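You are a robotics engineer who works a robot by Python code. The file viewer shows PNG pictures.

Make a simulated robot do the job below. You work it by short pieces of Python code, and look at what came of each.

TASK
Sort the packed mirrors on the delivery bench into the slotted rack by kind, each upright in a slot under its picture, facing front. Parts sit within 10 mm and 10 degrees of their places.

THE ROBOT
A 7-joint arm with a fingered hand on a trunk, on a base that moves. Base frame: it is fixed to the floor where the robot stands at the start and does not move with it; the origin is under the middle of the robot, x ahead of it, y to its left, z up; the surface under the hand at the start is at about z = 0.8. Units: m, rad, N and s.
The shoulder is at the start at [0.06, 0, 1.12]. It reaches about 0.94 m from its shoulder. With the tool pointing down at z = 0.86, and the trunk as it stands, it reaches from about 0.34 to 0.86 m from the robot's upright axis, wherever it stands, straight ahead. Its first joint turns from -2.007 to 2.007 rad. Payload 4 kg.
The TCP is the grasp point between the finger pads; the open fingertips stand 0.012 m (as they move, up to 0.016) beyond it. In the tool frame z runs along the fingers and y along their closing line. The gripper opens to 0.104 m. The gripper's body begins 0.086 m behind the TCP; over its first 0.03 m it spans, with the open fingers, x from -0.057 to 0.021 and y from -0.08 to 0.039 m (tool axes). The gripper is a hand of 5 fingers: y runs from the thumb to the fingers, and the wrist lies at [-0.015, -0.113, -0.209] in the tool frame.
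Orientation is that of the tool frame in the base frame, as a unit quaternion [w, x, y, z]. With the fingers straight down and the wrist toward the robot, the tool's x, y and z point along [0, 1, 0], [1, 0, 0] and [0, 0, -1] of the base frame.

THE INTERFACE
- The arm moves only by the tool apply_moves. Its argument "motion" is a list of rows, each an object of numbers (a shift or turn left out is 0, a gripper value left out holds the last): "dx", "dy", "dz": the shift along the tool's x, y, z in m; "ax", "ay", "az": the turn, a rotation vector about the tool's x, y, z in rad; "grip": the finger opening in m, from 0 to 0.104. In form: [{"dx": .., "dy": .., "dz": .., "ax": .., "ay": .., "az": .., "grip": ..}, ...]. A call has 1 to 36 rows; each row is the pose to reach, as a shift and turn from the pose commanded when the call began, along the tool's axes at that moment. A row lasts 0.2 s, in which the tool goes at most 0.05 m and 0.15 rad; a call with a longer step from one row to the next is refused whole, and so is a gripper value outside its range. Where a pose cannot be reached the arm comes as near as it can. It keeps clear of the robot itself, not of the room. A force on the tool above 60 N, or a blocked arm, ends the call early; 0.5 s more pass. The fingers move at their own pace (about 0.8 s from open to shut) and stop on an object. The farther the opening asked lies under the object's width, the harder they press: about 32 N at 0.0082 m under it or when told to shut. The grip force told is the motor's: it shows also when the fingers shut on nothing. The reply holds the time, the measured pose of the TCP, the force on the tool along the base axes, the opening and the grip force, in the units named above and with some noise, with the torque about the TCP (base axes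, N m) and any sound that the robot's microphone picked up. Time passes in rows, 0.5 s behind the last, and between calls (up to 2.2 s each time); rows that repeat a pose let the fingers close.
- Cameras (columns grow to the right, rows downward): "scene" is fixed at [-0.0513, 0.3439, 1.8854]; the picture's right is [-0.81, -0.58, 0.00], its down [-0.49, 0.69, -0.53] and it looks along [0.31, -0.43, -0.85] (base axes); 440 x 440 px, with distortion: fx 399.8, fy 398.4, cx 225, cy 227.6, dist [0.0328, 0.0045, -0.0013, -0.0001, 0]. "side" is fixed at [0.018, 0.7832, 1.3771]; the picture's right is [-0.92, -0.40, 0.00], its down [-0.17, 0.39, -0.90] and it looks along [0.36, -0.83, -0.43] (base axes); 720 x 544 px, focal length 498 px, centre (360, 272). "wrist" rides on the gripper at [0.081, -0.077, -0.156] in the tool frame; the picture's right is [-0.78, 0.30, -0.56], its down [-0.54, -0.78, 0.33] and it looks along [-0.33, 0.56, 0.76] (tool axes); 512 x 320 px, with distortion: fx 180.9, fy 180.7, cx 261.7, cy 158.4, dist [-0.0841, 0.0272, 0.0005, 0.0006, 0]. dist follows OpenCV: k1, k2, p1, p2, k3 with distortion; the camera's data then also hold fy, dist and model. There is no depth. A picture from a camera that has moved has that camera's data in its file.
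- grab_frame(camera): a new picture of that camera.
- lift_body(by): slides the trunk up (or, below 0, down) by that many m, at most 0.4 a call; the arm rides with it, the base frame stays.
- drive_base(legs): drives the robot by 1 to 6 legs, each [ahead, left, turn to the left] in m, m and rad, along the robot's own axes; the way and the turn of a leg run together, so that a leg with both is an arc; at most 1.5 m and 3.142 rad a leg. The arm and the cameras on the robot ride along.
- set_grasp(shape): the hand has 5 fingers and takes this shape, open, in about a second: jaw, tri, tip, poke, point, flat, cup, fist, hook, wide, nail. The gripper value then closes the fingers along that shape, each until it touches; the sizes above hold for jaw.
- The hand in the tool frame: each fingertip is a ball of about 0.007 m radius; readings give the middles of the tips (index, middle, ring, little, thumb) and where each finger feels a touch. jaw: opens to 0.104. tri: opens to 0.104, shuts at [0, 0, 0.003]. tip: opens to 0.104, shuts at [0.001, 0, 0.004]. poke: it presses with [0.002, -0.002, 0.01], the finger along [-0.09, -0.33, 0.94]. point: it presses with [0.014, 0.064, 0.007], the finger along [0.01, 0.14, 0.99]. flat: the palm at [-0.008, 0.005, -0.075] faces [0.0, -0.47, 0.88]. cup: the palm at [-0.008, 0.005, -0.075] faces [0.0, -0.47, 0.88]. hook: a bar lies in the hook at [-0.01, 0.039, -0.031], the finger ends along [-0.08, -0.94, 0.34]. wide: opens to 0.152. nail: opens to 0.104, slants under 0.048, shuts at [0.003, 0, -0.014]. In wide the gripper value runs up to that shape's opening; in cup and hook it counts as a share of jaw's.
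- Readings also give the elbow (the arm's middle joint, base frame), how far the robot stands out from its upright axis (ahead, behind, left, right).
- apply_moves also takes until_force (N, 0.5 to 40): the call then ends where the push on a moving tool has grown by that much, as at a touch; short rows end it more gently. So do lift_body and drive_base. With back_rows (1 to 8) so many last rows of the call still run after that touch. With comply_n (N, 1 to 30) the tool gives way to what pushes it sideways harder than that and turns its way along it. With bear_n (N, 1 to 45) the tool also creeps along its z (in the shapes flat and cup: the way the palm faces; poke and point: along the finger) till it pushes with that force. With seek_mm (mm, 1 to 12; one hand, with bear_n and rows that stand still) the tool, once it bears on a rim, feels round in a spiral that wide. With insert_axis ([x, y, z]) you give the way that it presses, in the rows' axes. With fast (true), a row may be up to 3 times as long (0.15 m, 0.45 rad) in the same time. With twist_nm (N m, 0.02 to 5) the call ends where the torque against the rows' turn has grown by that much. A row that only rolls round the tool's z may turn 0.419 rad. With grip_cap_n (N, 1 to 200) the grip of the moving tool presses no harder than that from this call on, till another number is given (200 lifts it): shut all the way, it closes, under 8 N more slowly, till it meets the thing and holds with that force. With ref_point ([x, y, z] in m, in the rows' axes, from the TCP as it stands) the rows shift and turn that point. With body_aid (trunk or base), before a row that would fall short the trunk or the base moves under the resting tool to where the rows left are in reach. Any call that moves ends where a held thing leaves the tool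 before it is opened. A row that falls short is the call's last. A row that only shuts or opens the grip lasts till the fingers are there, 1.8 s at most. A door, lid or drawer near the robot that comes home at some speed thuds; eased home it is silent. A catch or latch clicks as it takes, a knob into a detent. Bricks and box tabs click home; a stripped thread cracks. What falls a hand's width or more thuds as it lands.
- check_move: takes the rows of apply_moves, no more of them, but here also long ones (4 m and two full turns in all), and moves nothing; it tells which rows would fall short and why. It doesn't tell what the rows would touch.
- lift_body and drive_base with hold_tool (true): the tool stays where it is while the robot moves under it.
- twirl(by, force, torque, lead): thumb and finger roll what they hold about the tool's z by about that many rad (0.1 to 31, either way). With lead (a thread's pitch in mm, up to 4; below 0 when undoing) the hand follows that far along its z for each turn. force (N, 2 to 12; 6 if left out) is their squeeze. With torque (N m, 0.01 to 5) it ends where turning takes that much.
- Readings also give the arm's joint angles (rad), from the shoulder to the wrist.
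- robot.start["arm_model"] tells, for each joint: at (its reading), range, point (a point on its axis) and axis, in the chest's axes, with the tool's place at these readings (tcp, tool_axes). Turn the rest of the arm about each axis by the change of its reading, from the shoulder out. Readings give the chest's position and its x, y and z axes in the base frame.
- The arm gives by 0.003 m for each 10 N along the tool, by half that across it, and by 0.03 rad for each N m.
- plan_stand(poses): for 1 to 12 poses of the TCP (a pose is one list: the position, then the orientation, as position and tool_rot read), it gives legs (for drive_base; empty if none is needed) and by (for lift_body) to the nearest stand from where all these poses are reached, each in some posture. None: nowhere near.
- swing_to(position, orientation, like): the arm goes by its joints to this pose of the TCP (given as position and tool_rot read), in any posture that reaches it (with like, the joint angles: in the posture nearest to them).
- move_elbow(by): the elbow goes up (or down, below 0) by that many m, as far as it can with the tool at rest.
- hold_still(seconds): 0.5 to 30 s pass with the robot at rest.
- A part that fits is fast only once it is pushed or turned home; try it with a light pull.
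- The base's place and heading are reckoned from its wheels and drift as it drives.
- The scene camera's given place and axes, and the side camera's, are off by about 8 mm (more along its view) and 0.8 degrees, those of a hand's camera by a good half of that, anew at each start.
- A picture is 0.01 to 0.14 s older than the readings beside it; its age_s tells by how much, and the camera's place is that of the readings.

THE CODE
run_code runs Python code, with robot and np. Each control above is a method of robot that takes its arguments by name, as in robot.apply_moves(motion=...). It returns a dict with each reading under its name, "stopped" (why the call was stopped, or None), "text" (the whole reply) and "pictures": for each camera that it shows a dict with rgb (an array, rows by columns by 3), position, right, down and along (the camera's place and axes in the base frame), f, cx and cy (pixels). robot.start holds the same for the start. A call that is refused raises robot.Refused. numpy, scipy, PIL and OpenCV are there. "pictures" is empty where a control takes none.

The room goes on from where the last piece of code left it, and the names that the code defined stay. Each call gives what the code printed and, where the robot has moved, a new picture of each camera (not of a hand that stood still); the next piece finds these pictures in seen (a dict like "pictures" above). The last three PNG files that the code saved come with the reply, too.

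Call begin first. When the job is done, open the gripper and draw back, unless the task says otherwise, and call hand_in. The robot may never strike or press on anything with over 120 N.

Request:
begin()

```text
The code runs in /workdir/runs/start0.
t: 0.0
position: [0.4536, 0.1609, 1.268]
tool_rot: [0.0, 0.707, 0.707, 0.0]
contact_force: [0.1, 0.3, -0.3]
ft_torque: [-0.01, 0.04, -0.01]
width: 0.1038
grip_force: 0.0
shape: jaw
fingertips: [[0.0051, 0.0579, 0.0031], [-0.0114, 0.0591, 0.0029], [-0.0281, 0.0582, 0.0004], [-0.0439, 0.0566, -0.0191], [0.0, -0.0587, 0.0019]]
joint angles: [-0.298, -0.105, 0.159, 1.646, -0.298, 1.028, 0.543]
elbow: [0.0265, -0.0122, 1.4634]
trunk travel left (down, up): [-0.7, 0.29]
robot x, y, heading: [-0.0038, -0.0002, -0.002]
stands out: [0.529, 0.276, 0.276, 0.276]
chest position: [0.0005, 0.0009, 1.1202]
chest axes: [[1.0, 0.0, -0.0006], [0.0, 1.0, -0.0009], [0.0006, 0.0009, 1.0]]
at 0 s; pictures: scene, wrist, side
```

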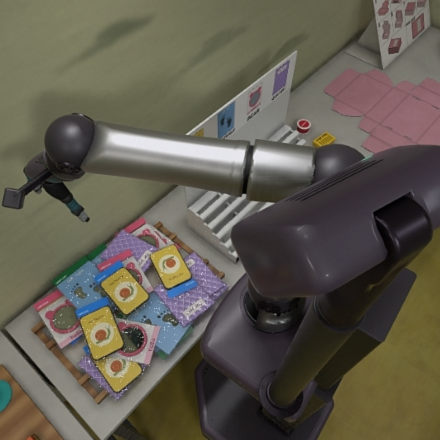

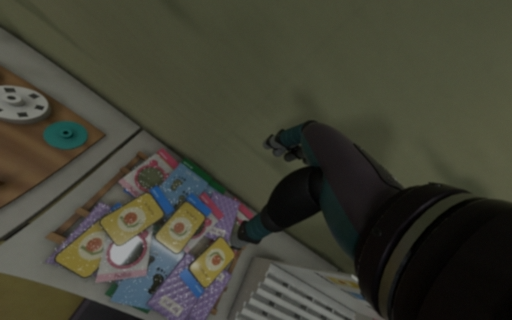

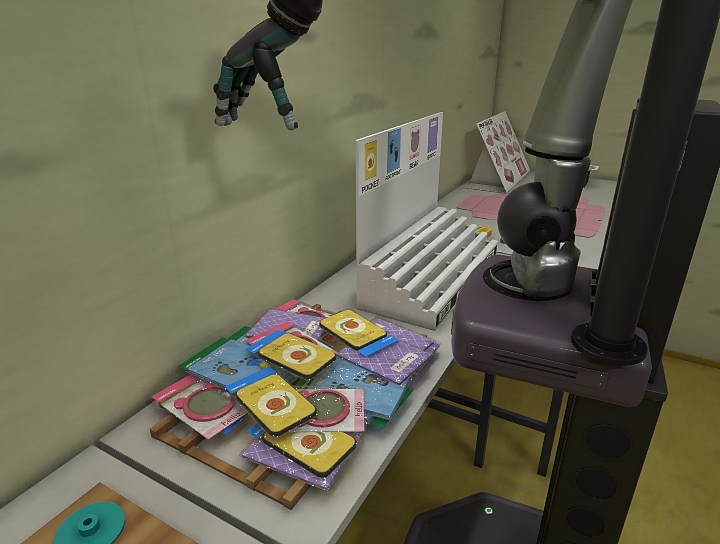

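```python
import cv2, json
from PIL import Image
st=robot.start
print(st.keys())
for k,v in st.items():
    if k not in('pictures','text'): print(k,v)
for k,p in st['pictures'].items():
    print(k,{a:(b if a!='rgb' else b.shape) for a,b in p.items()})
def save(im,name,box=None,s=1):
    if box: im=im[box[1]:box[3],box[0]:box[2]]
    im=cv2.resize(np.ascontiguousarray(im),None,fx=s,fy=s,interpolation=cv2.INTER_CUBIC)
    Image.fromarray(im).save(name)
P=st['pictures']
save(P['side']['rgb'],'a.png',(130,270,470,530),3.5)
save(P['side']['rgb'],'b.png',(330,90,530,350),4)
save(P['scene']['rgb'],'c.png',(0,190,260,430),4)
```

```text
dict_keys(['stopped', 'text', 't', 'position', 'tool_rot', 'contact_force', 'ft_torque', 'width', 'grip_force', 'shape', 'fingertips', 'joint angles', 'elbow', 'trunk travel left (down, up)', 'robot x, y, heading', 'stands out', 'chest position', 'chest axes', 'pictures', 'arm_model'])
stopped None
t 0.0
position [0.4536, 0.1609, 1.268]
tool_rot [0.0, 0.707, 0.707, 0.0]
contact_force [0.1, 0.3, -0.3]
ft_torque [-0.01, 0.04, -0.01]
width 0.1038
grip_force 0.0
shape jaw
fingertips [[0.0051, 0.0579, 0.0031], [-0.0114, 0.0591, 0.0029], [-0.0281, 0.0582, 0.0004], [-0.0439, 0.0566, -0.0191], [0.0, -0.0587, 0.0019]]
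joint angles [-0.298, -0.105, 0.159, 1.646, -0.298, 1.028, 0.543]
elbow [0.0265, -0.0122, 1.4634]
trunk travel left (down, up) [-0.7, 0.29]
robot x, y, heading [-0.0038, -0.0002, -0.002]
stands out [0.529, 0.276, 0.276, 0.276]
chest position [0.0005, 0.0009, 1.1202]
chest axes [[1.0, 0.0, -0.0006], [0.0, 1.0, -0.0009], [0.0006, 0.0009, 1.0]]
arm_model {'at': [-0.29915, -0.10472, 0.15882, 1.64567, -0.29915, 1.02748, 0.5421], 'range': [[-1.95477, 1.95477], [-0.31416, 2.70526], [-2.56563, 2.56563], [0.03491, 2.6529], [-2.86234, 2.86234], [-2.00713, 2.00713], [-3.00197, 3.00197]], 'point': [[0.0594, -0.0009, -0.0999], [0.0593, -0.001, 0.0001], [0.0488, -0.0044, 0.1046], [0.0242, -0.0121, 0.3482], [0.1246, 0.0373, 0.3515], [0.338, 0.1425, 0.3585], [0.3802, 0.1425, 0.3026]], 'axis': [[0.0006, 0.0009, -1.0], [-0.2948, 0.9556, 0.0007], [-0.1005, -0.0317, 0.9944], [-0.4414, 0.8972, -0.016], [0.8967, 0.4417, 0.0294], [-0.412, 0.8569, -0.3098], [0.6022, 0.0009, -0.7983]], 'slides': [False, False, False, False, False, False, False], 'tcp': [0.4516, 0.1577, 0.1493], 'tool_axes': [[-0.0001, 1.0, 0.001], [1.0, 0.0001, 0.0005], [0.0005, 0.001, -1.0]]}
scene {'position': array([-0.0513,  0.3439,  1.8854]), 'right': array([-0.8127, -0.5826,  0.    ]), 'down': array([-0.4925,  0.687 , -0.5344]), 'along': array([ 0.3114, -0.4343, -0.8452]), 'f': 399.8, 'cx': 225.0, 'cy': 227.6, 'fy': 398.4, 'dist': array([ 0.0328,  0.0045, -0.0013, -0.0001,  0.    ]), 'model': 'radial', 'age_s': 0.043, 'rgb': (440, 440, 3)}
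wrist {'position': array([0.3763, 0.2427, 1.4247]), 'right': array([ 0.297 , -0.7753,  0.5573]), 'down': array([-0.7767, -0.5357, -0.3313]), 'along': array([ 0.5555, -0.3344, -0.7613]), 'f': 180.9, 'cx': 261.7, 'cy': 158.4, 'fy': 180.7, 'dist': array([-0.0841,  0.0272,  0.0005,  0.0006,  0.    ]), 'model': 'radial', 'age_s': 0.045, 'rgb': (320, 512, 3)}
side {'position': array([0.018 , 0.7832, 1.3771]), 'right': array([-0.9168, -0.3993,  0.    ]), 'down': array([-0.171 ,  0.3926, -0.9037]), 'along': array([ 0.3608, -0.8285, -0.4282]), 'f': 498.5, 'cx': 360.0, 'cy': 272.0, 'age_s': 0.047, 'rgb': (544, 720, 3)}
at 0 s; pictures: a.png, b.png, c.png
```

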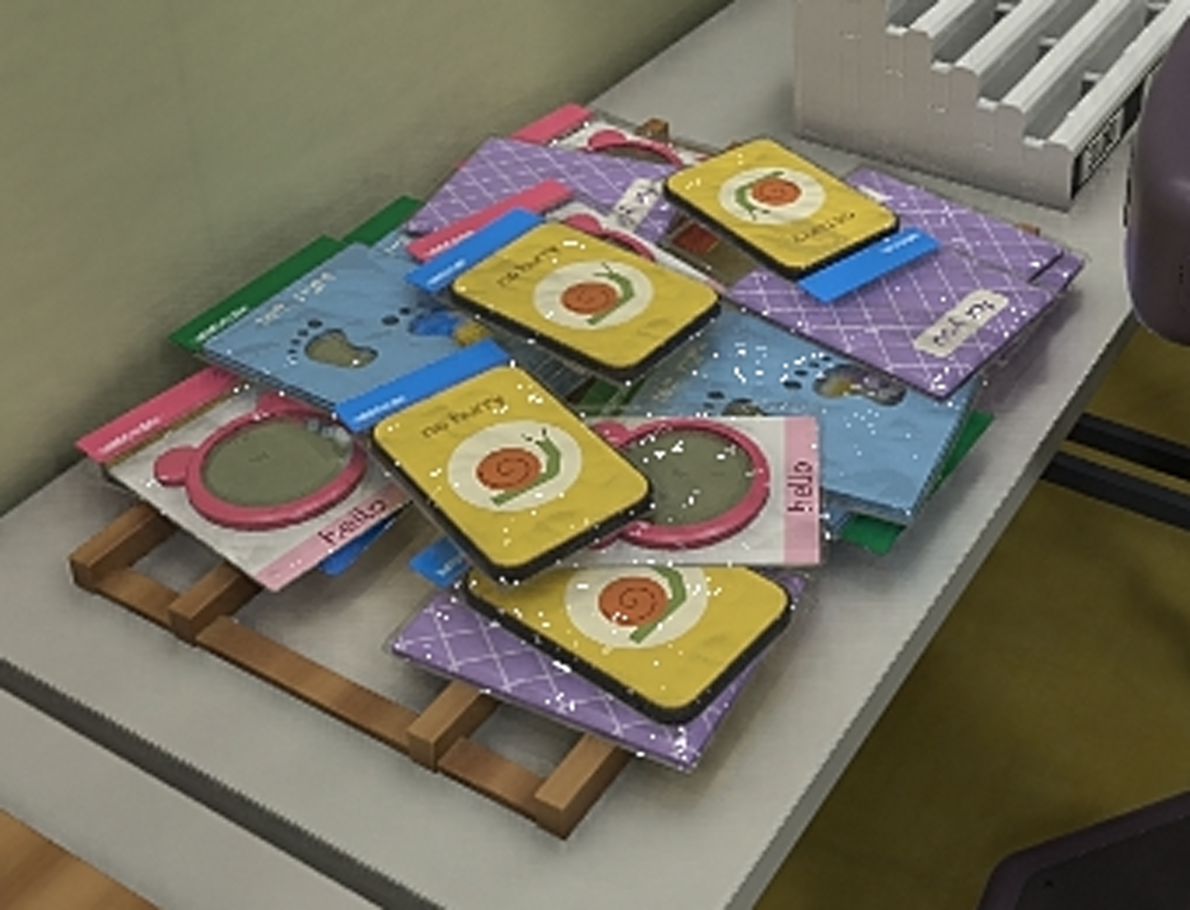

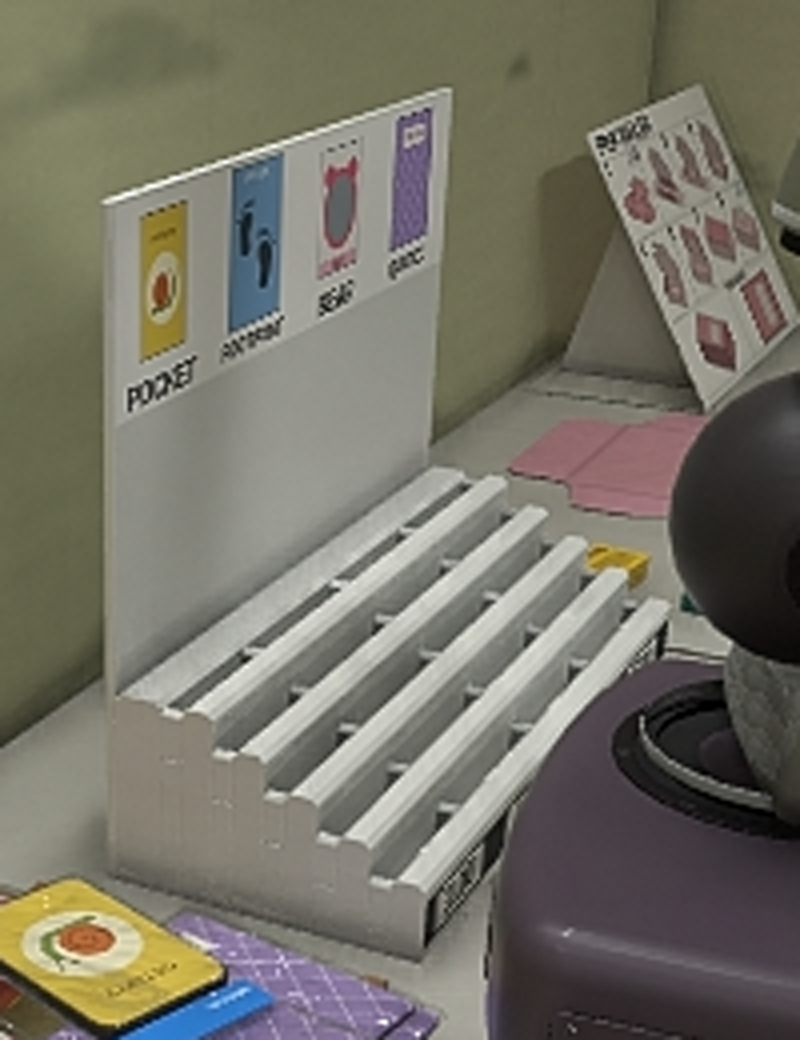

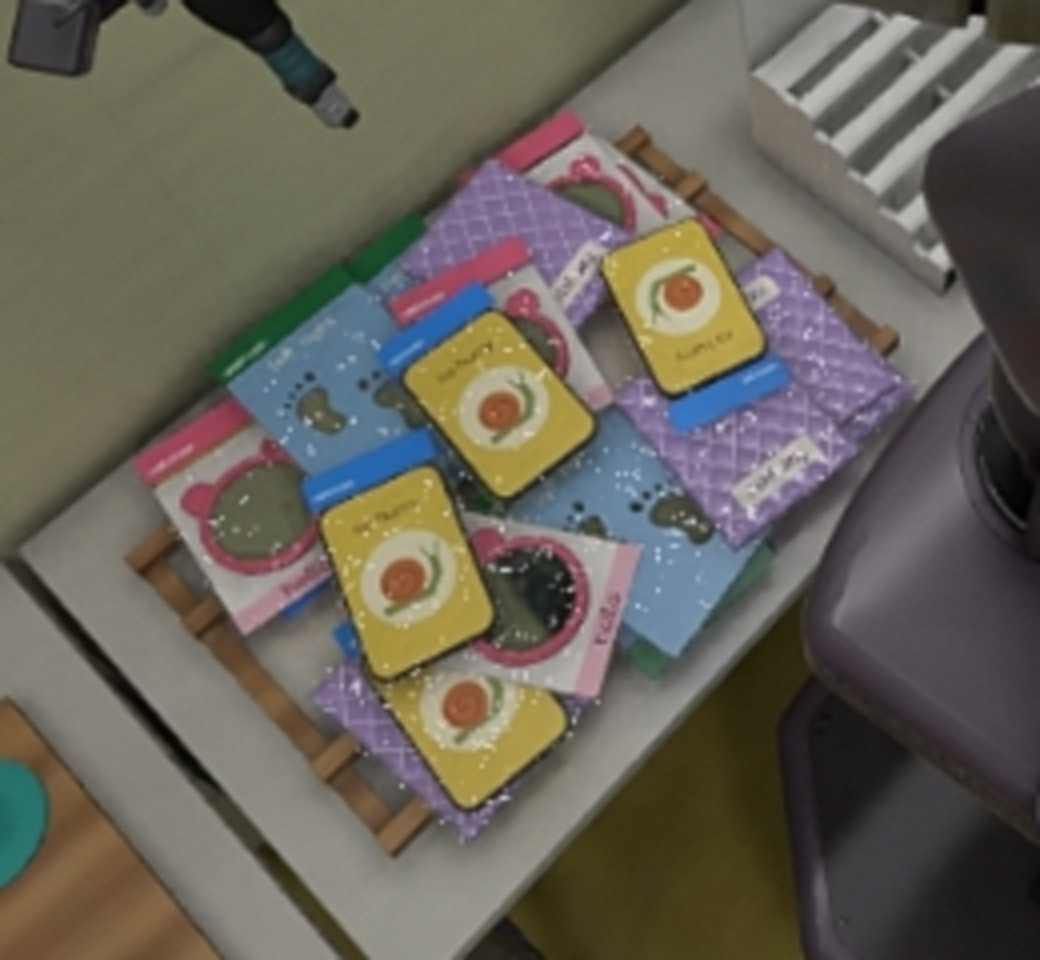

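```python
import time
from scipy.spatial.transform import Rotation as Rot
np.set_printoptions(precision=4,suppress=True,linewidth=160)
def KD(p):
    K=np.array([[p['f'],0,p['cx']],[0,p.get('fy',p['f']),p['cy']],[0,0,1.]])
    D=np.array(p.get('dist',np.zeros(5)),float)
    return K,D
def Rc(p): return np.array([p['right'],p['down'],p['along']],float)
def ray(p,uv):
    K,D=KD(p)
    n=cv2.undistortPointsIter(np.array(uv,float).reshape(-1,1,2),K,D,None,None,(3,50,1e-9)).reshape(-1,2)
    d=np.c_[n,np.ones(len(n))]@Rc(p)
    d/=np.linalg.norm(d,axis=1,keepdims=True)
    return d[0] if np.ndim(uv)==1 else d
def proj(p,X):
    K,D=KD(p); X=np.array(X,float)
    c=(X.reshape(-1,3)-p['position'])@Rc(p).T
    uv=cv2.projectPoints(c,np.zeros(3),np.zeros(3),K,D)[0].reshape(-1,2)
    return uv[0] if X.ndim==1 else uv
def onz(p,uv,z):
    d=ray(p,uv); o=np.array(p['position'])
    t=(z-o[2])/d[...,2]
    return o+d*np.array(t)[...,None]
def tri(obs):
    A=np.zeros((3,3));b=np.zeros(3)
    for p,uv in obs:
        d=ray(p,uv);M=np.eye(3)-np.outer(d,d);A+=M;b+=M@p['position']
    X=np.linalg.solve(A,b)
    return X,[np.round(proj(p,X)-uv,1) for p,uv in obs]
S=P['side'];C=P['scene'];W=P['wrist']
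def a2(u,v): return (130+(u+.5)/3.5-.5,270+(v+.5)/3.5-.5)
def b2(u,v): return (330+(u+.5)/4-.5,90+(v+.5)/4-.5)
def c2(u,v): return (0+(u+.5)/4-.5,190+(v+.5)/4-.5)
for n,a,c in [('snail1',(507,469),(402,578)),('snail2',(586,297),(498,411)),('snail3',(776,191),(682,294)),('snail4',(630,600),(464,705)),('tray',(567,838),(395,856)),('tray2',(72,560),(126,560)),('rackfrontbottom',(1068,208),(947,290)),('bearcorner',(820,562),(598,696)),('purple',(695,768),(470,838))]:
    print(n,tri([(S,a2(*a)),(C,c2(*c))]))
print('table corner',onz(C,c2(20,550),.8),onz(S,(99,441),.8))
print('table edge',onz(C,c2(500,900),.8),onz(S,(370,495),.8),onz(S,(440,384),.8))
save(P['scene']['rgb'],'c.png',(160,30,380,280),4)
save(P['wrist']['rgb'],'a.png',None,2.5)
```

```text
snail1 (array([0.3943, 0.2692, 0.8555]), [array([-3.3, -1.3]), array([2. , 0.9])])
snail2 (array([0.4211, 0.15  , 0.8648]), [array([-2.5, -1. ]), array([1.6, 0.7])])
snail3 (array([0.3802, 0.0058, 0.8572]), [array([-2.2, -0.9]), array([1.4, 0.8])])
snail4 (array([0.312 , 0.3039, 0.8399]), [array([-2.8, -1.1]), array([1.6, 0.8])])
tray (array([0.2935, 0.3925, 0.8063]), [array([-3.8, -1.6]), array([2., 1.])])
tray2 (array([0.5693, 0.3631, 0.8174]), [array([-4.2, -1.4]), array([2.6, 0.7])])
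rackfrontbottom (array([ 0.2432, -0.1321,  0.8008]), [array([-1.8, -0.7]), array([1.1, 0.7])])
bearcorner (array([0.2473, 0.2513, 0.8397]), [array([-2.5, -1. ]), array([1.4, 0.8])])
purple (array([0.2565, 0.3582, 0.8252]), [array([-4.4, -1.9]), array([2.2, 1.3])])
table corner [0.6509 0.4028 0.8   ] [0.633  0.4011 0.8   ]
table edge [0.2307 0.3745 0.8   ] [0.2023 0.325  0.8   ] [0.1782 0.0478 0.8   ]
at 0 s; pictures: c.png, a.png
```

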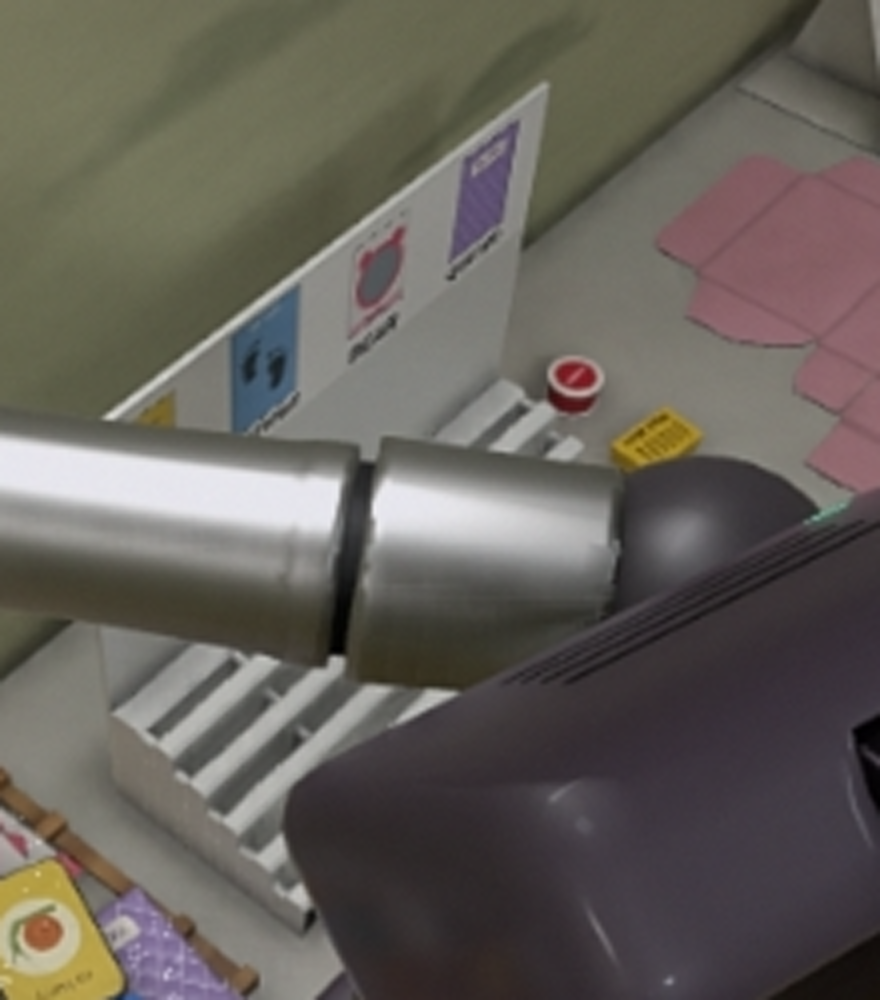

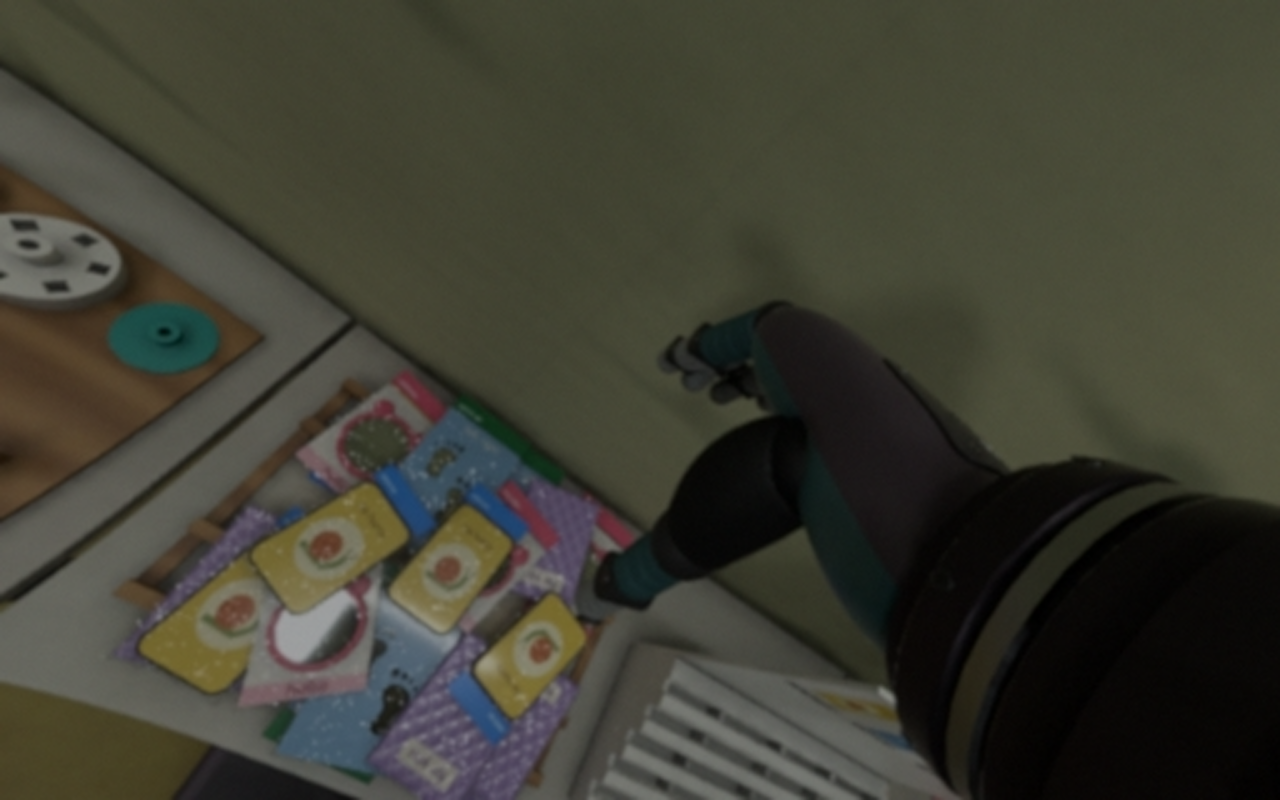

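```python
def c3(u,v): return (160+(u+.5)/4-.5,30+(v+.5)/4-.5)
for n,a,c in [('board top right',(451,89),(547,84)),('board top left',(104,202),(100,421)),('back top left',(118,698),(113,712)),('front bottom left',(422,958),(305,930)),('back bottom left',(110,877),(113,785)),('back top right',(435,467),(503,380)),('bear pic',(340,205),(378,274)),('foot pic',(256,240),(265,360)),('quilt pic',(411,178),(485,190))]:
    print(n,tri([(S,b2(*a)),(C,c3(*c))]))
# pack corners
def quad(pts,z,cam,f):
    X=np.array([onz(cam,f(*p),z) for p in pts]);print(X[:,:2].round(3).tolist(),np.linalg.norm(X-np.roll(X,-1,0),axis=1))
quad([(302,482),(428,430),(505,625),(378,692)],.857,C,c2)
quad([(616,388),(735,550),(870,435),(750,280)],.845,C,c2)
quad([(135,462),(243,636),(350,570),(240,400)],.835,C,c2)
quad([(210,362),(345,263),(470,440),(330,530)],.845,C,c2)
print(st['text'])
```

```text
board top right (array([ 0.3831, -0.6134,  1.1894]), [array([-1.2, -0.5]), array([1.1, 0.6])])
board top left (array([ 0.4457, -0.1787,  1.1809]), [array([0.5, 0.2]), array([-0.4, -0.2])])
back top left (array([ 0.4304, -0.1473,  0.9164]), [array([-2.1, -0.8]), array([1.5, 0.8])])
front bottom left (array([ 0.2431, -0.1307,  0.802 ]), [array([-2.2, -0.8]), array([1.4, 0.9])])
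back bottom left (array([ 0.4407, -0.1503,  0.7992]), [array([-3.4, -1.4]), array([2.3, 1.3])])
back top right (array([ 0.3745, -0.6069,  0.9221]), [array([-1.2, -0.5]), array([1. , 0.6])])
bear pic (array([ 0.4006, -0.4289,  1.1414]), [array([-1.2, -0.5]), array([1. , 0.6])])
foot pic (array([ 0.4156, -0.3167,  1.1397]), [array([-1.4, -0.6]), array([1.2, 0.6])])
quilt pic (array([ 0.3893, -0.5505,  1.139 ]), [array([-1. , -0.4]), array([0.8, 0.5])])
[[0.501, 0.263], [0.459, 0.187], [0.324, 0.254], [0.36, 0.331]] [0.0861 0.1505 0.0839 0.1565]
[[0.38, 0.086], [0.239, 0.129], [0.214, 0.011], [0.357, -0.036]] [0.1475 0.1203 0.1504 0.1241]
[[0.616, 0.317], [0.465, 0.355], [0.441, 0.285], [0.593, 0.244]] [0.1556 0.0742 0.1575 0.0762]
[[0.626, 0.237], [0.608, 0.126], [0.436, 0.174], [0.467, 0.274]] [0.1125 0.1779 0.1048 0.1633]
t: 0.0
position: [0.4536, 0.1609, 1.268]
tool_rot: [0.0, 0.707, 0.707, 0.0]
contact_force: [0.1, 0.3, -0.3]
ft_torque: [-0.01, 0.04, -0.01]
width: 0.1038
grip_force: 0.0
shape: jaw
fingertips: [[0.0051, 0.0579, 0.0031], [-0.0114, 0.0591, 0.0029], [-0.0281, 0.0582, 0.0004], [-0.0439, 0.0566, -0.0191], [0.0, -0.0587, 0.0019]]
joint angles: [-0.298, -0.105, 0.159, 1.646, -0.298, 1.028, 0.543]
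elbow: [0.0265, -0.0122, 1.4634]
trunk travel left (down, up): [-0.7, 0.29]
robot x, y, heading: [-0.0038, -0.0002, -0.002]
stands out: [0.529, 0.276, 0.276, 0.276]
chest position: [0.0005, 0.0009, 1.1202]
chest axes: [[1.0, 0.0, -0.0006], [0.0, 1.0, -0.0009], [0.0006, 0.0009, 1.0]]
at 0 s; pictures: none, as the robot has not moved
```

```python
AM=st['arm_model']
Q0=np.array(AM['at']);PT=np.array(AM['point']);AX=np.array(AM['axis']);AX/=np.linalg.norm(AX,axis=1,keepdims=True)
RNG=np.array(AM['range']);TCP0=np.array(AM['tcp']);TR0=Rot.from_matrix(np.array(AM['tool_axes']).T).as_matrix()
def rv(v): return cv2.Rodrigues(np.array(v,float))[0]
def lg(R): return Rot.from_matrix(R).as_rotvec()
def fk(q,full=False):
    R=np.eye(3);t=np.zeros(3);pts=[];axs=[]
    for i in range(7):
        pts.append(R@PT[i]+t);axs.append(R@AX[i])
        Ri=rv(AX[i]*(q[i]-Q0[i]));ti=PT[i]-Ri@PT[i]
        t=R@ti+t;R=R@Ri
    if full: return R@TCP0+t,R@TR0,np.array(pts),np.array(axs)
    return R@TCP0+t,R@TR0
def q2R(q): return Rot.from_quat([q[1],q[2],q[3],q[0]]).as_matrix()
def R2q(R):
    x=Rot.from_matrix(R).as_quat();return [float(x[3]),float(x[0]),float(x[1]),float(x[2])]
def ik(p,R,q,it=60,mid=0.0):
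    q=np.array(q,float)
    for k in range(it):
        t,Rr,pts,axs=fk(q,True)
        e=np.r_[p-t,0.3*lg(R@Rr.T)]
        if np.linalg.norm(e)<1e-4: break
        J=np.r_[np.cross(axs,t-pts).T,0.3*axs.T]
        free=np.ones(7,bool)
        for _ in range(3):
            Jf=J*free
            dq=Jf.T@np.linalg.solve(Jf@Jf.T+1e-4*np.eye(6),e)
            hit=((q>=RNG[:,1]-1e-6)&(dq>0))|((q<=RNG[:,0]+1e-6)&(dq<0))
            if not hit.any(): break
            free&=~hit
        m=np.abs(dq).max()
        if m>0.3:dq*=0.3/m
        q=np.clip(q+dq,RNG[:,0],RNG[:,1])
    return q,np.linalg.norm(e)
LAST=dict(st)
def upd(r):
    global LAST
    LAST=r;return r
def pose(r=None):
    r=r or LAST
    return np.array(r['position']),q2R(r['tool_rot'])
def brief(r=None):
    r=r or LAST
    print('t',r['t'],'p',r['position'],'q',r['tool_rot'],'F',r['contact_force'],'T',r['ft_torque'],'w',r['width'],'gf',r['grip_force'],'stop',r['stopped'],'J',r['joint angles'])
def rows_to(way,step=0.04,astep=0.12,start=None):
    p0,R0=start or pose();rows=[];pa,Ra=p0,R0
    for w in way:
        pb,Rb=np.array(w[0],float),w[1]
        g=w[2] if len(w)>2 else None
        d=lg(Ra.T@Rb)
        n=max(1,int(np.ceil(np.linalg.norm(pb-pa)/step)),int(np.ceil(np.linalg.norm(d)/astep)))
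        for k in range(1,n+1):
            p=pa+(pb-pa)*k/n;R=Ra@rv(d*k/n)
            s=R0.T@(p-p0);a=lg(R0.T@R)
            row=dict(dx=float(s[0]),dy=float(s[1]),dz=float(s[2]),ax=float(a[0]),ay=float(a[1]),az=float(a[2]))
            if g is not None: row['grip']=float(g)
            rows.append(row)
        pa,Ra=pb,Rb
    return rows
def chk(way):
    r=robot.check_move(motion=rows_to(way,step=0.15,astep=0.4));print(r['text']);return r
CAMP=np.array([0.081,-0.077,-0.156])
p0,R0=pose()
CAMP=R0.T@(W['position']-p0);CAMR=(Rc(W)@R0)
print(CAMP,CAMR)
print(fk(Q0,True))
print(R0.T@(fk(Q0,True)[2][5]-TCP0),R0.T@(fk(Q0,True)[2][6]-TCP0),R0.T@AX[6])
def Rdown(yaw=0.): return rv([0,0,yaw])@np.array([[0,1,0],[1,0,0],[0,0,-1.]])
r=chk([((0.38,0.16,1.05),Rdown())])
print(r.keys())
```

```text
[ 0.0818 -0.0773 -0.1567] [[-0.7753  0.297  -0.5573]
 [-0.5357 -0.7767  0.3313]
 [-0.3344  0.5555  0.7613]]
(array([0.4516, 0.1577, 0.1493]), array([[-0.0001,  1.    ,  0.0005],
       [ 1.    ,  0.0001,  0.001 ],
       [ 0.001 ,  0.0005, -1.    ]]), array([[ 0.0594, -0.0009, -0.0999],
       [ 0.0593, -0.001 ,  0.0001],
       [ 0.0488, -0.0044,  0.1046],
       [ 0.0242, -0.0121,  0.3482],
       [ 0.1246,  0.0373,  0.3515],
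       [ 0.338 ,  0.1425,  0.3585],
       [ 0.3802,  0.1425,  0.3026]]), array([[ 0.0006,  0.0009, -1.    ],
       [-0.2948,  0.9556,  0.0007],
       [-0.1005, -0.0317,  0.9944],
       [-0.4414,  0.8972, -0.016 ],
       [ 0.8967,  0.4417,  0.0294],
       [-0.412 ,  0.8569, -0.3098],
       [ 0.6022,  0.0009, -0.7983]]))
[-0.0152 -0.1136 -0.2092] [-0.0152 -0.0714 -0.1533] [0.0009 0.6022 0.7983]
every row is in reach
fingertips at the last pose, as now bent (base frame): [[0.437, 0.164, 1.048], [0.438, 0.147, 1.047], [0.438, 0.13, 1.051], [0.436, 0.115, 1.07], [0.32, 0.158, 1.049]]
dict_keys(['stopped', 'text', 'every row is in reach', 'fingertips at the last pose, as now bent (base frame)', 'pictures'])
at 0 s; pictures: scene, wrist, side
```

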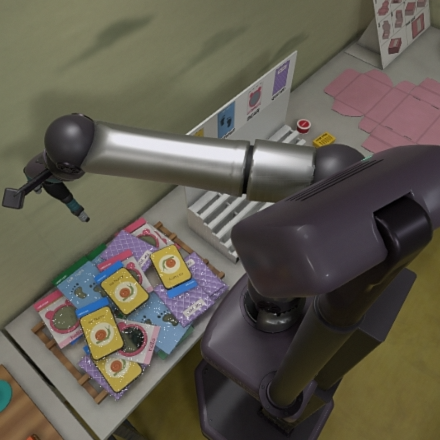

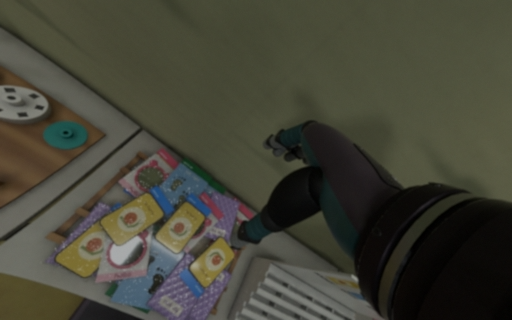

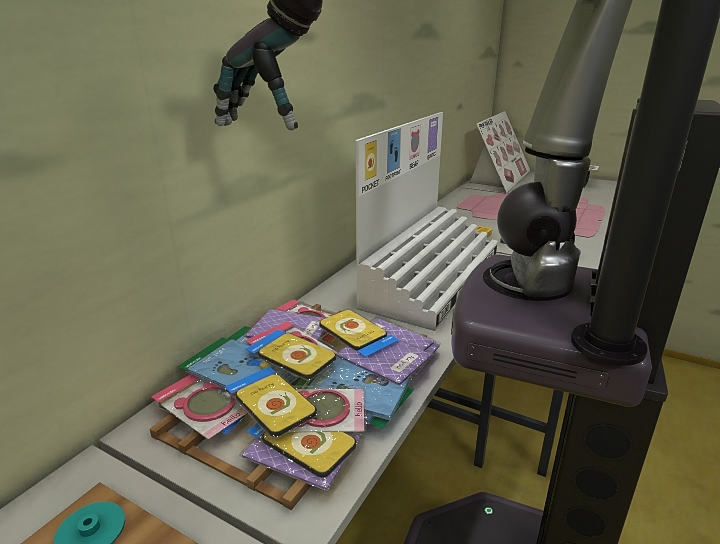

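```python
print('table back',onz(C,c2(20,550),.8),onz(C,c2(690,3),.8),onz(C,c3(530,250),.8),onz(C,c3(738,88),.8))
def go(way,step=0.04,astep=0.12,**kw):
    rows=rows_to(way,step,astep)
    if len(rows)<=36:
        return upd(robot.apply_moves(motion=rows,**kw))
    # split
    p0,R0=pose()
    r=upd(robot.apply_moves(motion=rows[:36],**kw))
    if r['stopped']: return r
    rest=[(p0+R0@np.array([w['dx'],w['dy'],w['dz']]),R0@rv([w['ax'],w['ay'],w['az']]))+((w['grip'],) if 'grip' in w else ()) for w in rows[36:]]
    return go(rest,step*1.2,astep*1.2,**kw)
VIEWS=[]
def snap(cam='wrist',keep=True):
    r=robot.grab_frame(camera=cam)
    p=dict(r['pictures'][cam]);p['cam']=cam
    p['tool']=(np.array(r['position']),q2R(r['tool_rot'])) if 'position' in r else pose()
    if keep: VIEWS.append(p)
    return p
r=go([((0.36,0.16,1.08),Rdown())]);brief()
r=robot.grab_frame(camera='wrist');print(r['text'],r.keys())
v=snap();save(v['rgb'],'a.png',None,2.5)
```

```text
table back [0.6509 0.4028 0.8   ] [ 0.5829 -0.2312  0.8   ] [ 0.5075 -0.9035  0.8   ] [ 0.4576 -1.2637  0.8   ]
t 2.1 p [0.3571, 0.1573, 1.08] q [0.0, 0.707, 0.707, -0.001] F [0.1, -0.3, 0.6] T [0.0, 0.03, 0.01] w 0.1036 gf 0.0 stop None J [-0.265, -0.222, 0.346, 2.295, -0.538, 0.581, 1.005]
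taken dict_keys(['stopped', 'text', 'taken', 'pictures'])
at 2 s; pictures: scene, wrist, side, a.png
```

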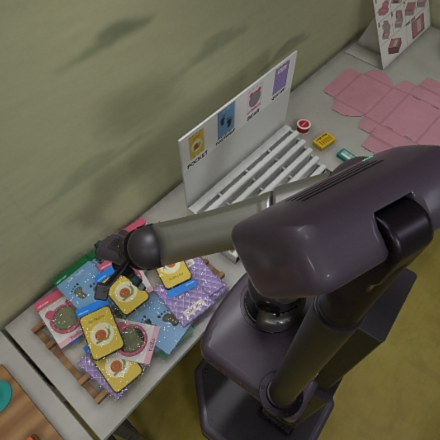

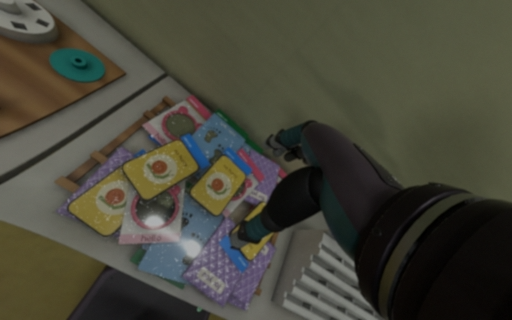

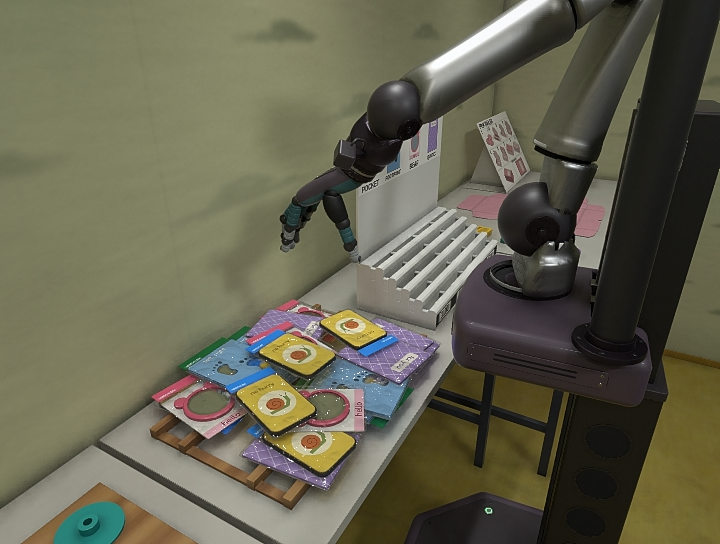

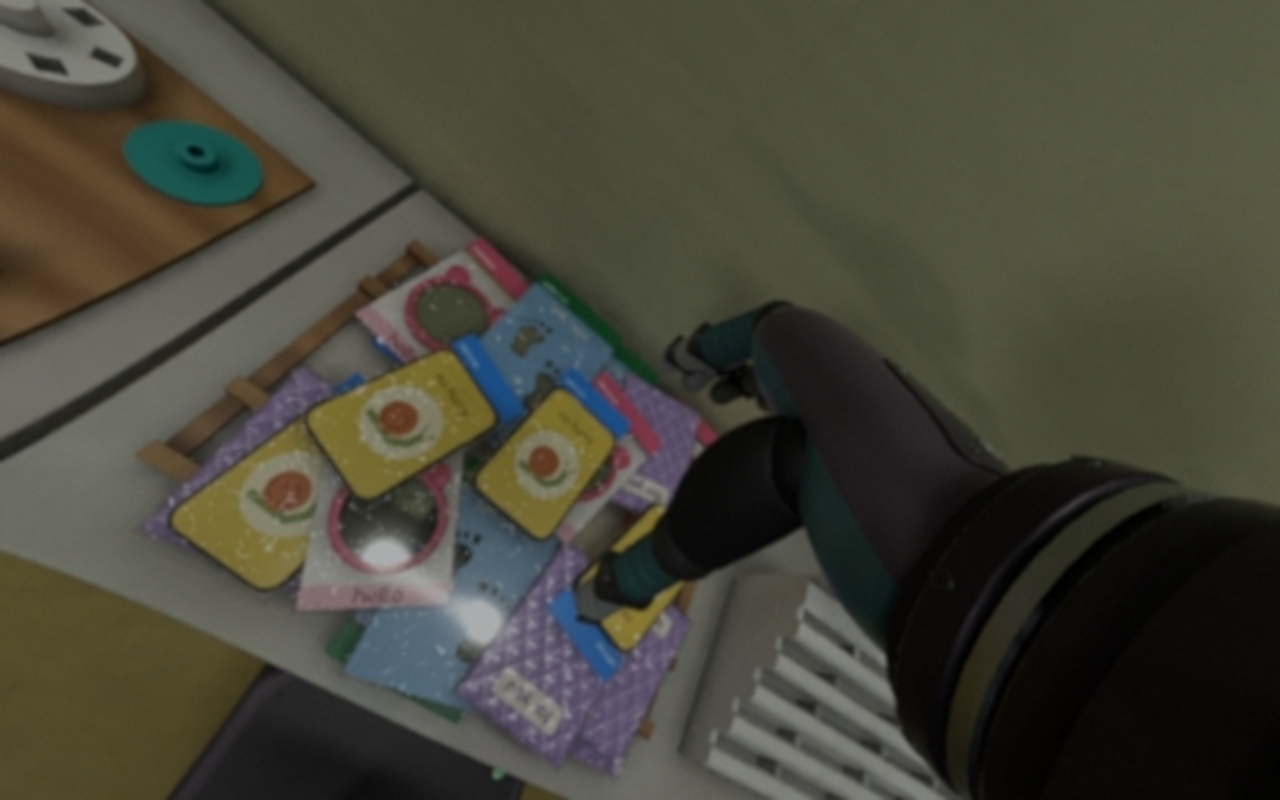

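```python
for i in range(6):
    r=upd(robot.hold_still(seconds=0.5));brief();print(r['robot x, y, heading'],r['chest position'],fk(np.array(r['joint angles']))[0])
    v=snap(keep=False);print(v['position'],v['along'],v['right'])
print(r['text'])
```

```text
t 2.7 p [0.3572, 0.1573, 1.08] q [0.0, 0.707, 0.707, -0.001] F [-0.2, -0.4, -0.4] T [-0.01, -0.04, 0.01] w 0.1036 gf 0.1 stop None J [-0.265, -0.222, 0.346, 2.295, -0.538, 0.581, 1.005]
[-0.0038, -0.0002, -0.002] [0.0001, 0.0009, 1.1202] [ 0.3566  0.1559 -0.0393]
[0.2781 0.2399 1.2356] [ 0.5557 -0.3358 -0.7606] [ 0.2966 -0.7746  0.5586]
t 3.2 p [0.3572, 0.1573, 1.08] q [0.0, 0.707, 0.707, -0.001] F [0.5, 0.6, 0.2] T [0.02, -0.01, 0.01] w 0.1036 gf 0.1 stop None J [-0.265, -0.222, 0.346, 2.295, -0.538, 0.581, 1.005]
[-0.0038, -0.0002, -0.002] [0.0001, 0.0009, 1.1202] [ 0.3566  0.1559 -0.0393]
[0.2781 0.2399 1.2356] [ 0.5557 -0.3358 -0.7606] [ 0.2966 -0.7746  0.5586]
t 3.7 p [0.3572, 0.1573, 1.08] q [0.0, 0.707, 0.707, -0.001] F [-0.7, 0.3, 0.6] T [0.04, 0.01, 0.02] w 0.1036 gf 0.1 stop None J [-0.265, -0.222, 0.346, 2.295, -0.538, 0.581, 1.005]
[-0.0038, -0.0002, -0.002] [0.0001, 0.0009, 1.1202] [ 0.3566  0.1559 -0.0393]
[0.2781 0.2399 1.2356] [ 0.5557 -0.3358 -0.7605] [ 0.2965 -0.7746  0.5586]
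t 4.2 p [0.3572, 0.1573, 1.08] q [0.0, 0.707, 0.707, -0.001] F [-1.3, 0.3, -0.3] T [0.0, 0.03, 0.02] w 0.1036 gf 0.2 stop None J [-0.265, -0.222, 0.346, 2.295, -0.538, 0.581, 1.005]
[-0.0038, -0.0002, -0.002] [0.0001, 0.0009, 1.1202] [ 0.3566  0.1559 -0.0393]
[0.2781 0.2399 1.2356] [ 0.5557 -0.3358 -0.7606] [ 0.2965 -0.7746  0.5586]
t 4.7 p [0.3572, 0.1573, 1.08] q [0.0, 0.707, 0.707, -0.001] F [-0.3, -0.7, -0.2] T [0.04, 0.01, 0.02] w 0.1036 gf 0.1 stop None J [-0.265, -0.222, 0.346, 2.295, -0.538, 0.581, 1.005]
[-0.0038, -0.0002, -0.002] [0.0001, 0.0009, 1.1202] [ 0.3566  0.1559 -0.0393]
[0.2781 0.2399 1.2356] [ 0.5557 -0.3358 -0.7605] [ 0.2966 -0.7746  0.5586]
t 5.2 p [0.3572, 0.1573, 1.08] q [0.0, 0.707, 0.707, -0.001] F [-0.6, -0.2, -1.1] T [-0.03, 0.01, -0.01] w 0.1036 gf 0.1 stop None J [-0.265, -0.222, 0.346, 2.295, -0.538, 0.581, 1.005]
[-0.0038, -0.0002, -0.002] [0.0001, 0.0009, 1.1202] [ 0.3566  0.1559 -0.0393]
[0.2781 0.2399 1.2356] [ 0.5557 -0.3358 -0.7605] [ 0.2965 -0.7746  0.5586]
t: 5.2
position: [0.3572, 0.1573, 1.08]
tool_rot: [0.0, 0.707, 0.707, -0.001]
contact_force: [-0.6, -0.2, -1.1]
mean force: [-0.15, 0.38, -0.03]
ft_torque: [-0.03, 0.01, -0.01]
width: 0.1036
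grip_force: 0.1
shape: jaw
fingertips: [[0.0051, 0.0579, 0.0031], [-0.0114, 0.0591, 0.0029], [-0.0281, 0.0582, 0.0004], [-0.0439, 0.0566, -0.0191], [0.0, -0.0587, 0.0019]]
joint angles: [-0.265, -0.222, 0.346, 2.295, -0.538, 0.581, 1.005]
elbow: [-0.0141, -0.0213, 1.4618]
trunk travel left (down, up): [-0.7, 0.29]
robot x, y, heading: [-0.0038, -0.0002, -0.002]
stands out: [0.433, 0.276, 0.276, 0.276]
chest position: [0.0001, 0.0009, 1.1202]
chest axes: [[1.0, 0.0, -0.0002], [0.0, 1.0, -0.0009], [0.0002, 0.0009, 1.0]]
at 5 s; pictures: scene, wrist, side
```

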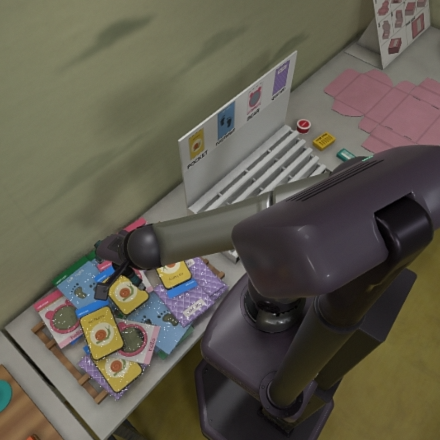

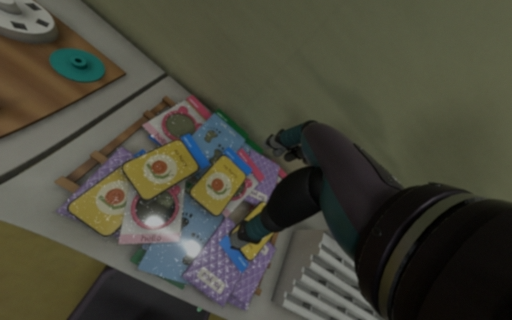

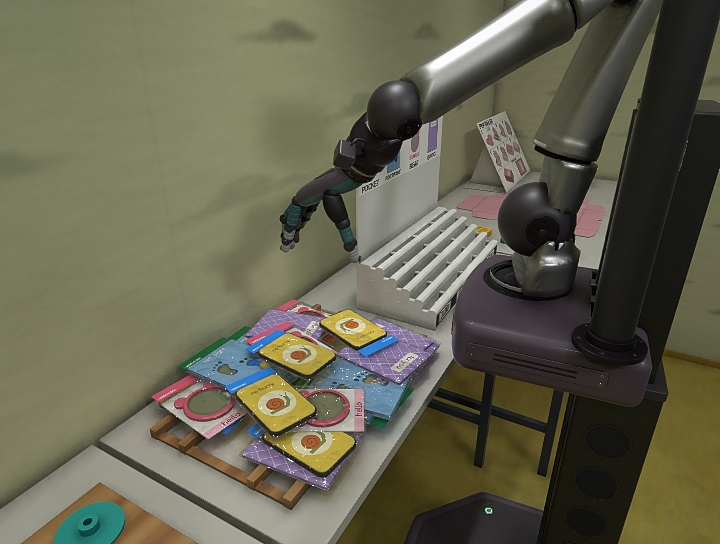

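```python
ANG=np.radians(-6.4)
EX=np.array([np.cos(ANG),np.sin(ANG),0]);EY=np.array([-np.sin(ANG),np.cos(ANG),0]);EZ=np.array([0,0,1.])
WALL=np.array([0.645,0.40,0])@EX
RK0=np.array([0.243,-0.131,0.8])
HS=[((0.006,0.059,0.003),0.012),((-0.028,0.06,0),0.012),((-0.043,0.057,-0.019),0.012),((0,-0.06,0.002),0.012),((0,0.05,-0.06),0.028),((-0.035,0.05,-0.06),0.028),((0,-0.05,-0.06),0.02),((-0.015,-0.02,-0.11),0.05),((-0.015,-0.07,-0.155),0.05),((-0.015,-0.113,-0.209),0.055),((0.081,-0.077,-0.156),0.035)]
HSP=np.array([h[0] for h in HS]);HSR=np.array([h[1] for h in HS])
def boxd(X,lo,hi):
    d=np.maximum(np.maximum(lo-X,X-hi),0);return np.linalg.norm(d,axis=-1)
def clear(p,R):
    X=p+HSP@R.T
    B=np.c_[(X-RK0)@EX,(X-RK0)@EY,X[:,2]-0.8]
    return dict(wall=(WALL-X@EX-HSR).min(),board=(boxd(B,np.array([0.19,-0.48,0]),np.array([0.21,0.0,0.39]))-HSR).min(),rack=(boxd(B,np.array([0,-0.48,0]),np.array([0.2,0.0,0.12]))-HSR).min(),heap=(X[:,2]-HSR-0.87).min())
def pclear(way):
    pa,Ra=pose();out={}
    for w in way:
        pb,Rb=np.array(w[0],float),w[1];d=lg(Ra.T@Rb)
        for s in np.linspace(0,1,12):
            c=clear(pa+(pb-pa)*s,Ra@rv(d*s))
            for k in c: out[k]=min(out.get(k,9),round(float(c[k]),3))
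        pa,Ra=pb,Rb
    return out
def tilt(R,ax,ay): return R@rv([ax,ay,0])
cal=[((0.36,0.22,1.0),Rdown(0)),((0.38,0.12,1.02),tilt(Rdown(0),0.45,0.2)),((0.40,0.10,1.0),tilt(Rdown(-0.7),0.3,0.1)),((0.40,0.08,1.0),tilt(Rdown(-1.4),0.1,0.0)),((0.42,0.2,1.0),tilt(Rdown(-1.4),0.3,0.2))]
VIEWS=[]
for w in cal:
    c=pclear([w]);r=robot.check_move(motion=rows_to([w]));print(c,r['text'].split('\n')[0])
    if min(c.values())<0.04 or 'every row is in reach' not in r['text']: break
    go([w]);upd(robot.hold_still(seconds=0.5));brief();v=snap()
    p,R=pose();print(R.T@(v['position']-p),(Rc(v)@R)[2])
def sheet(ims,name,cols=2,s=1.0):
    ims=[cv2.resize(np.ascontiguousarray(i),None,fx=s,fy=s,interpolation=cv2.INTER_CUBIC) for i in ims]
    h=max(i.shape[0] for i in ims);w=max(i.shape[1] for i in ims);rows=(len(ims)+cols-1)//cols
    out=np.zeros((h*rows,w*cols,3),np.uint8)
    for k,i in enumerate(ims): out[k//cols*h:k//cols*h+i.shape[0],k%cols*w:k%cols*w+i.shape[1]]=i
    Image.fromarray(out).save(name)
def br(im,g=1.5): return np.clip(im.astype(float)*g,0,255).astype(np.uint8)
sheet([br(v['rgb']) for v in VIEWS],'a.png',2,1.3)
```

```text
{'wall': 0.177, 'board': 0.248, 'rack': 0.306, 'heap': 0.115} every row is in reach
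t 6.9 p [0.3632, 0.2218, 0.9996] q [0.0, 0.707, 0.707, -0.001] F [0.2, -0.2, -0.2] T [-0.01, 0.0, -0.04] w 0.1036 gf 0.1 stop None J [-0.283, 0.141, 0.574, 2.281, -1.162, 0.593, 1.789]
[ 0.0806 -0.0791 -0.1555] [-0.3331  0.5555  0.762 ]
{'wall': 0.13, 'board': 0.175, 'rack': 0.231, 'heap': 0.107} every row is in reach
t 9.2 p [0.3789, 0.1182, 1.0187] q [-0.227, 0.687, 0.685, -0.086] F [0.7, 0.5, -0.3] T [-0.04, -0.01, 0.0] w 0.1036 gf 0.1 stop None J [0.286, 0.117, 0.501, 2.14, 0.133, 0.665, 0.176]
[ 0.0835 -0.0784 -0.1566] [-0.3334  0.5573  0.7605]
{'wall': 0.128, 'board': 0.152, 'rack': 0.182, 'heap': 0.098} every row is in reach
t 12.0 p [0.3998, 0.1012, 1.0029] q [-0.156, 0.896, 0.416, -0.017] F [-0.5, -0.2, 0.0] T [0.03, -0.01, 0.04] w 0.1036 gf 0.0 stop None J [0.016, 0.112, 0.386, 2.197, -0.508, 0.648, 1.473]
[ 0.0813 -0.0791 -0.1567] [-0.3336  0.5553  0.7618]
{'wall': 0.112, 'board': 0.147, 'rack': 0.166, 'heap': 0.101} every row is in reach
t 14.5 p [0.3999, 0.0803, 0.9995] q [-0.049, 0.995, 0.088, -0.004] F [-0.3, -0.6, 0.0] T [0.0, 0.03, -0.02] w 0.1036 gf 0.1 stop None J [-0.211, 0.284, 0.325, 2.047, -0.67, 1.138, 2.313]
[ 0.0808 -0.0787 -0.1553] [-0.3347  0.5561  0.7607]
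{'wall': 0.113, 'board': 0.151, 'rack': 0.166, 'heap': 0.095} every row is in reach
t 16.3 p [0.4197, 0.2001, 0.9996] q [-0.158, 0.98, 0.082, 0.086] F [0.3, -0.1, -0.6] T [0.0, 0.03, -0.01] w 0.1036 gf 0.1 stop None J [-0.353, 0.333, 0.38, 1.96, -0.62, 0.998, 2.559]
[ 0.0798 -0.0784 -0.1568] [-0.3349  0.5554  0.7612]
at 16 s; pictures: scene, wrist, side, a.png
```

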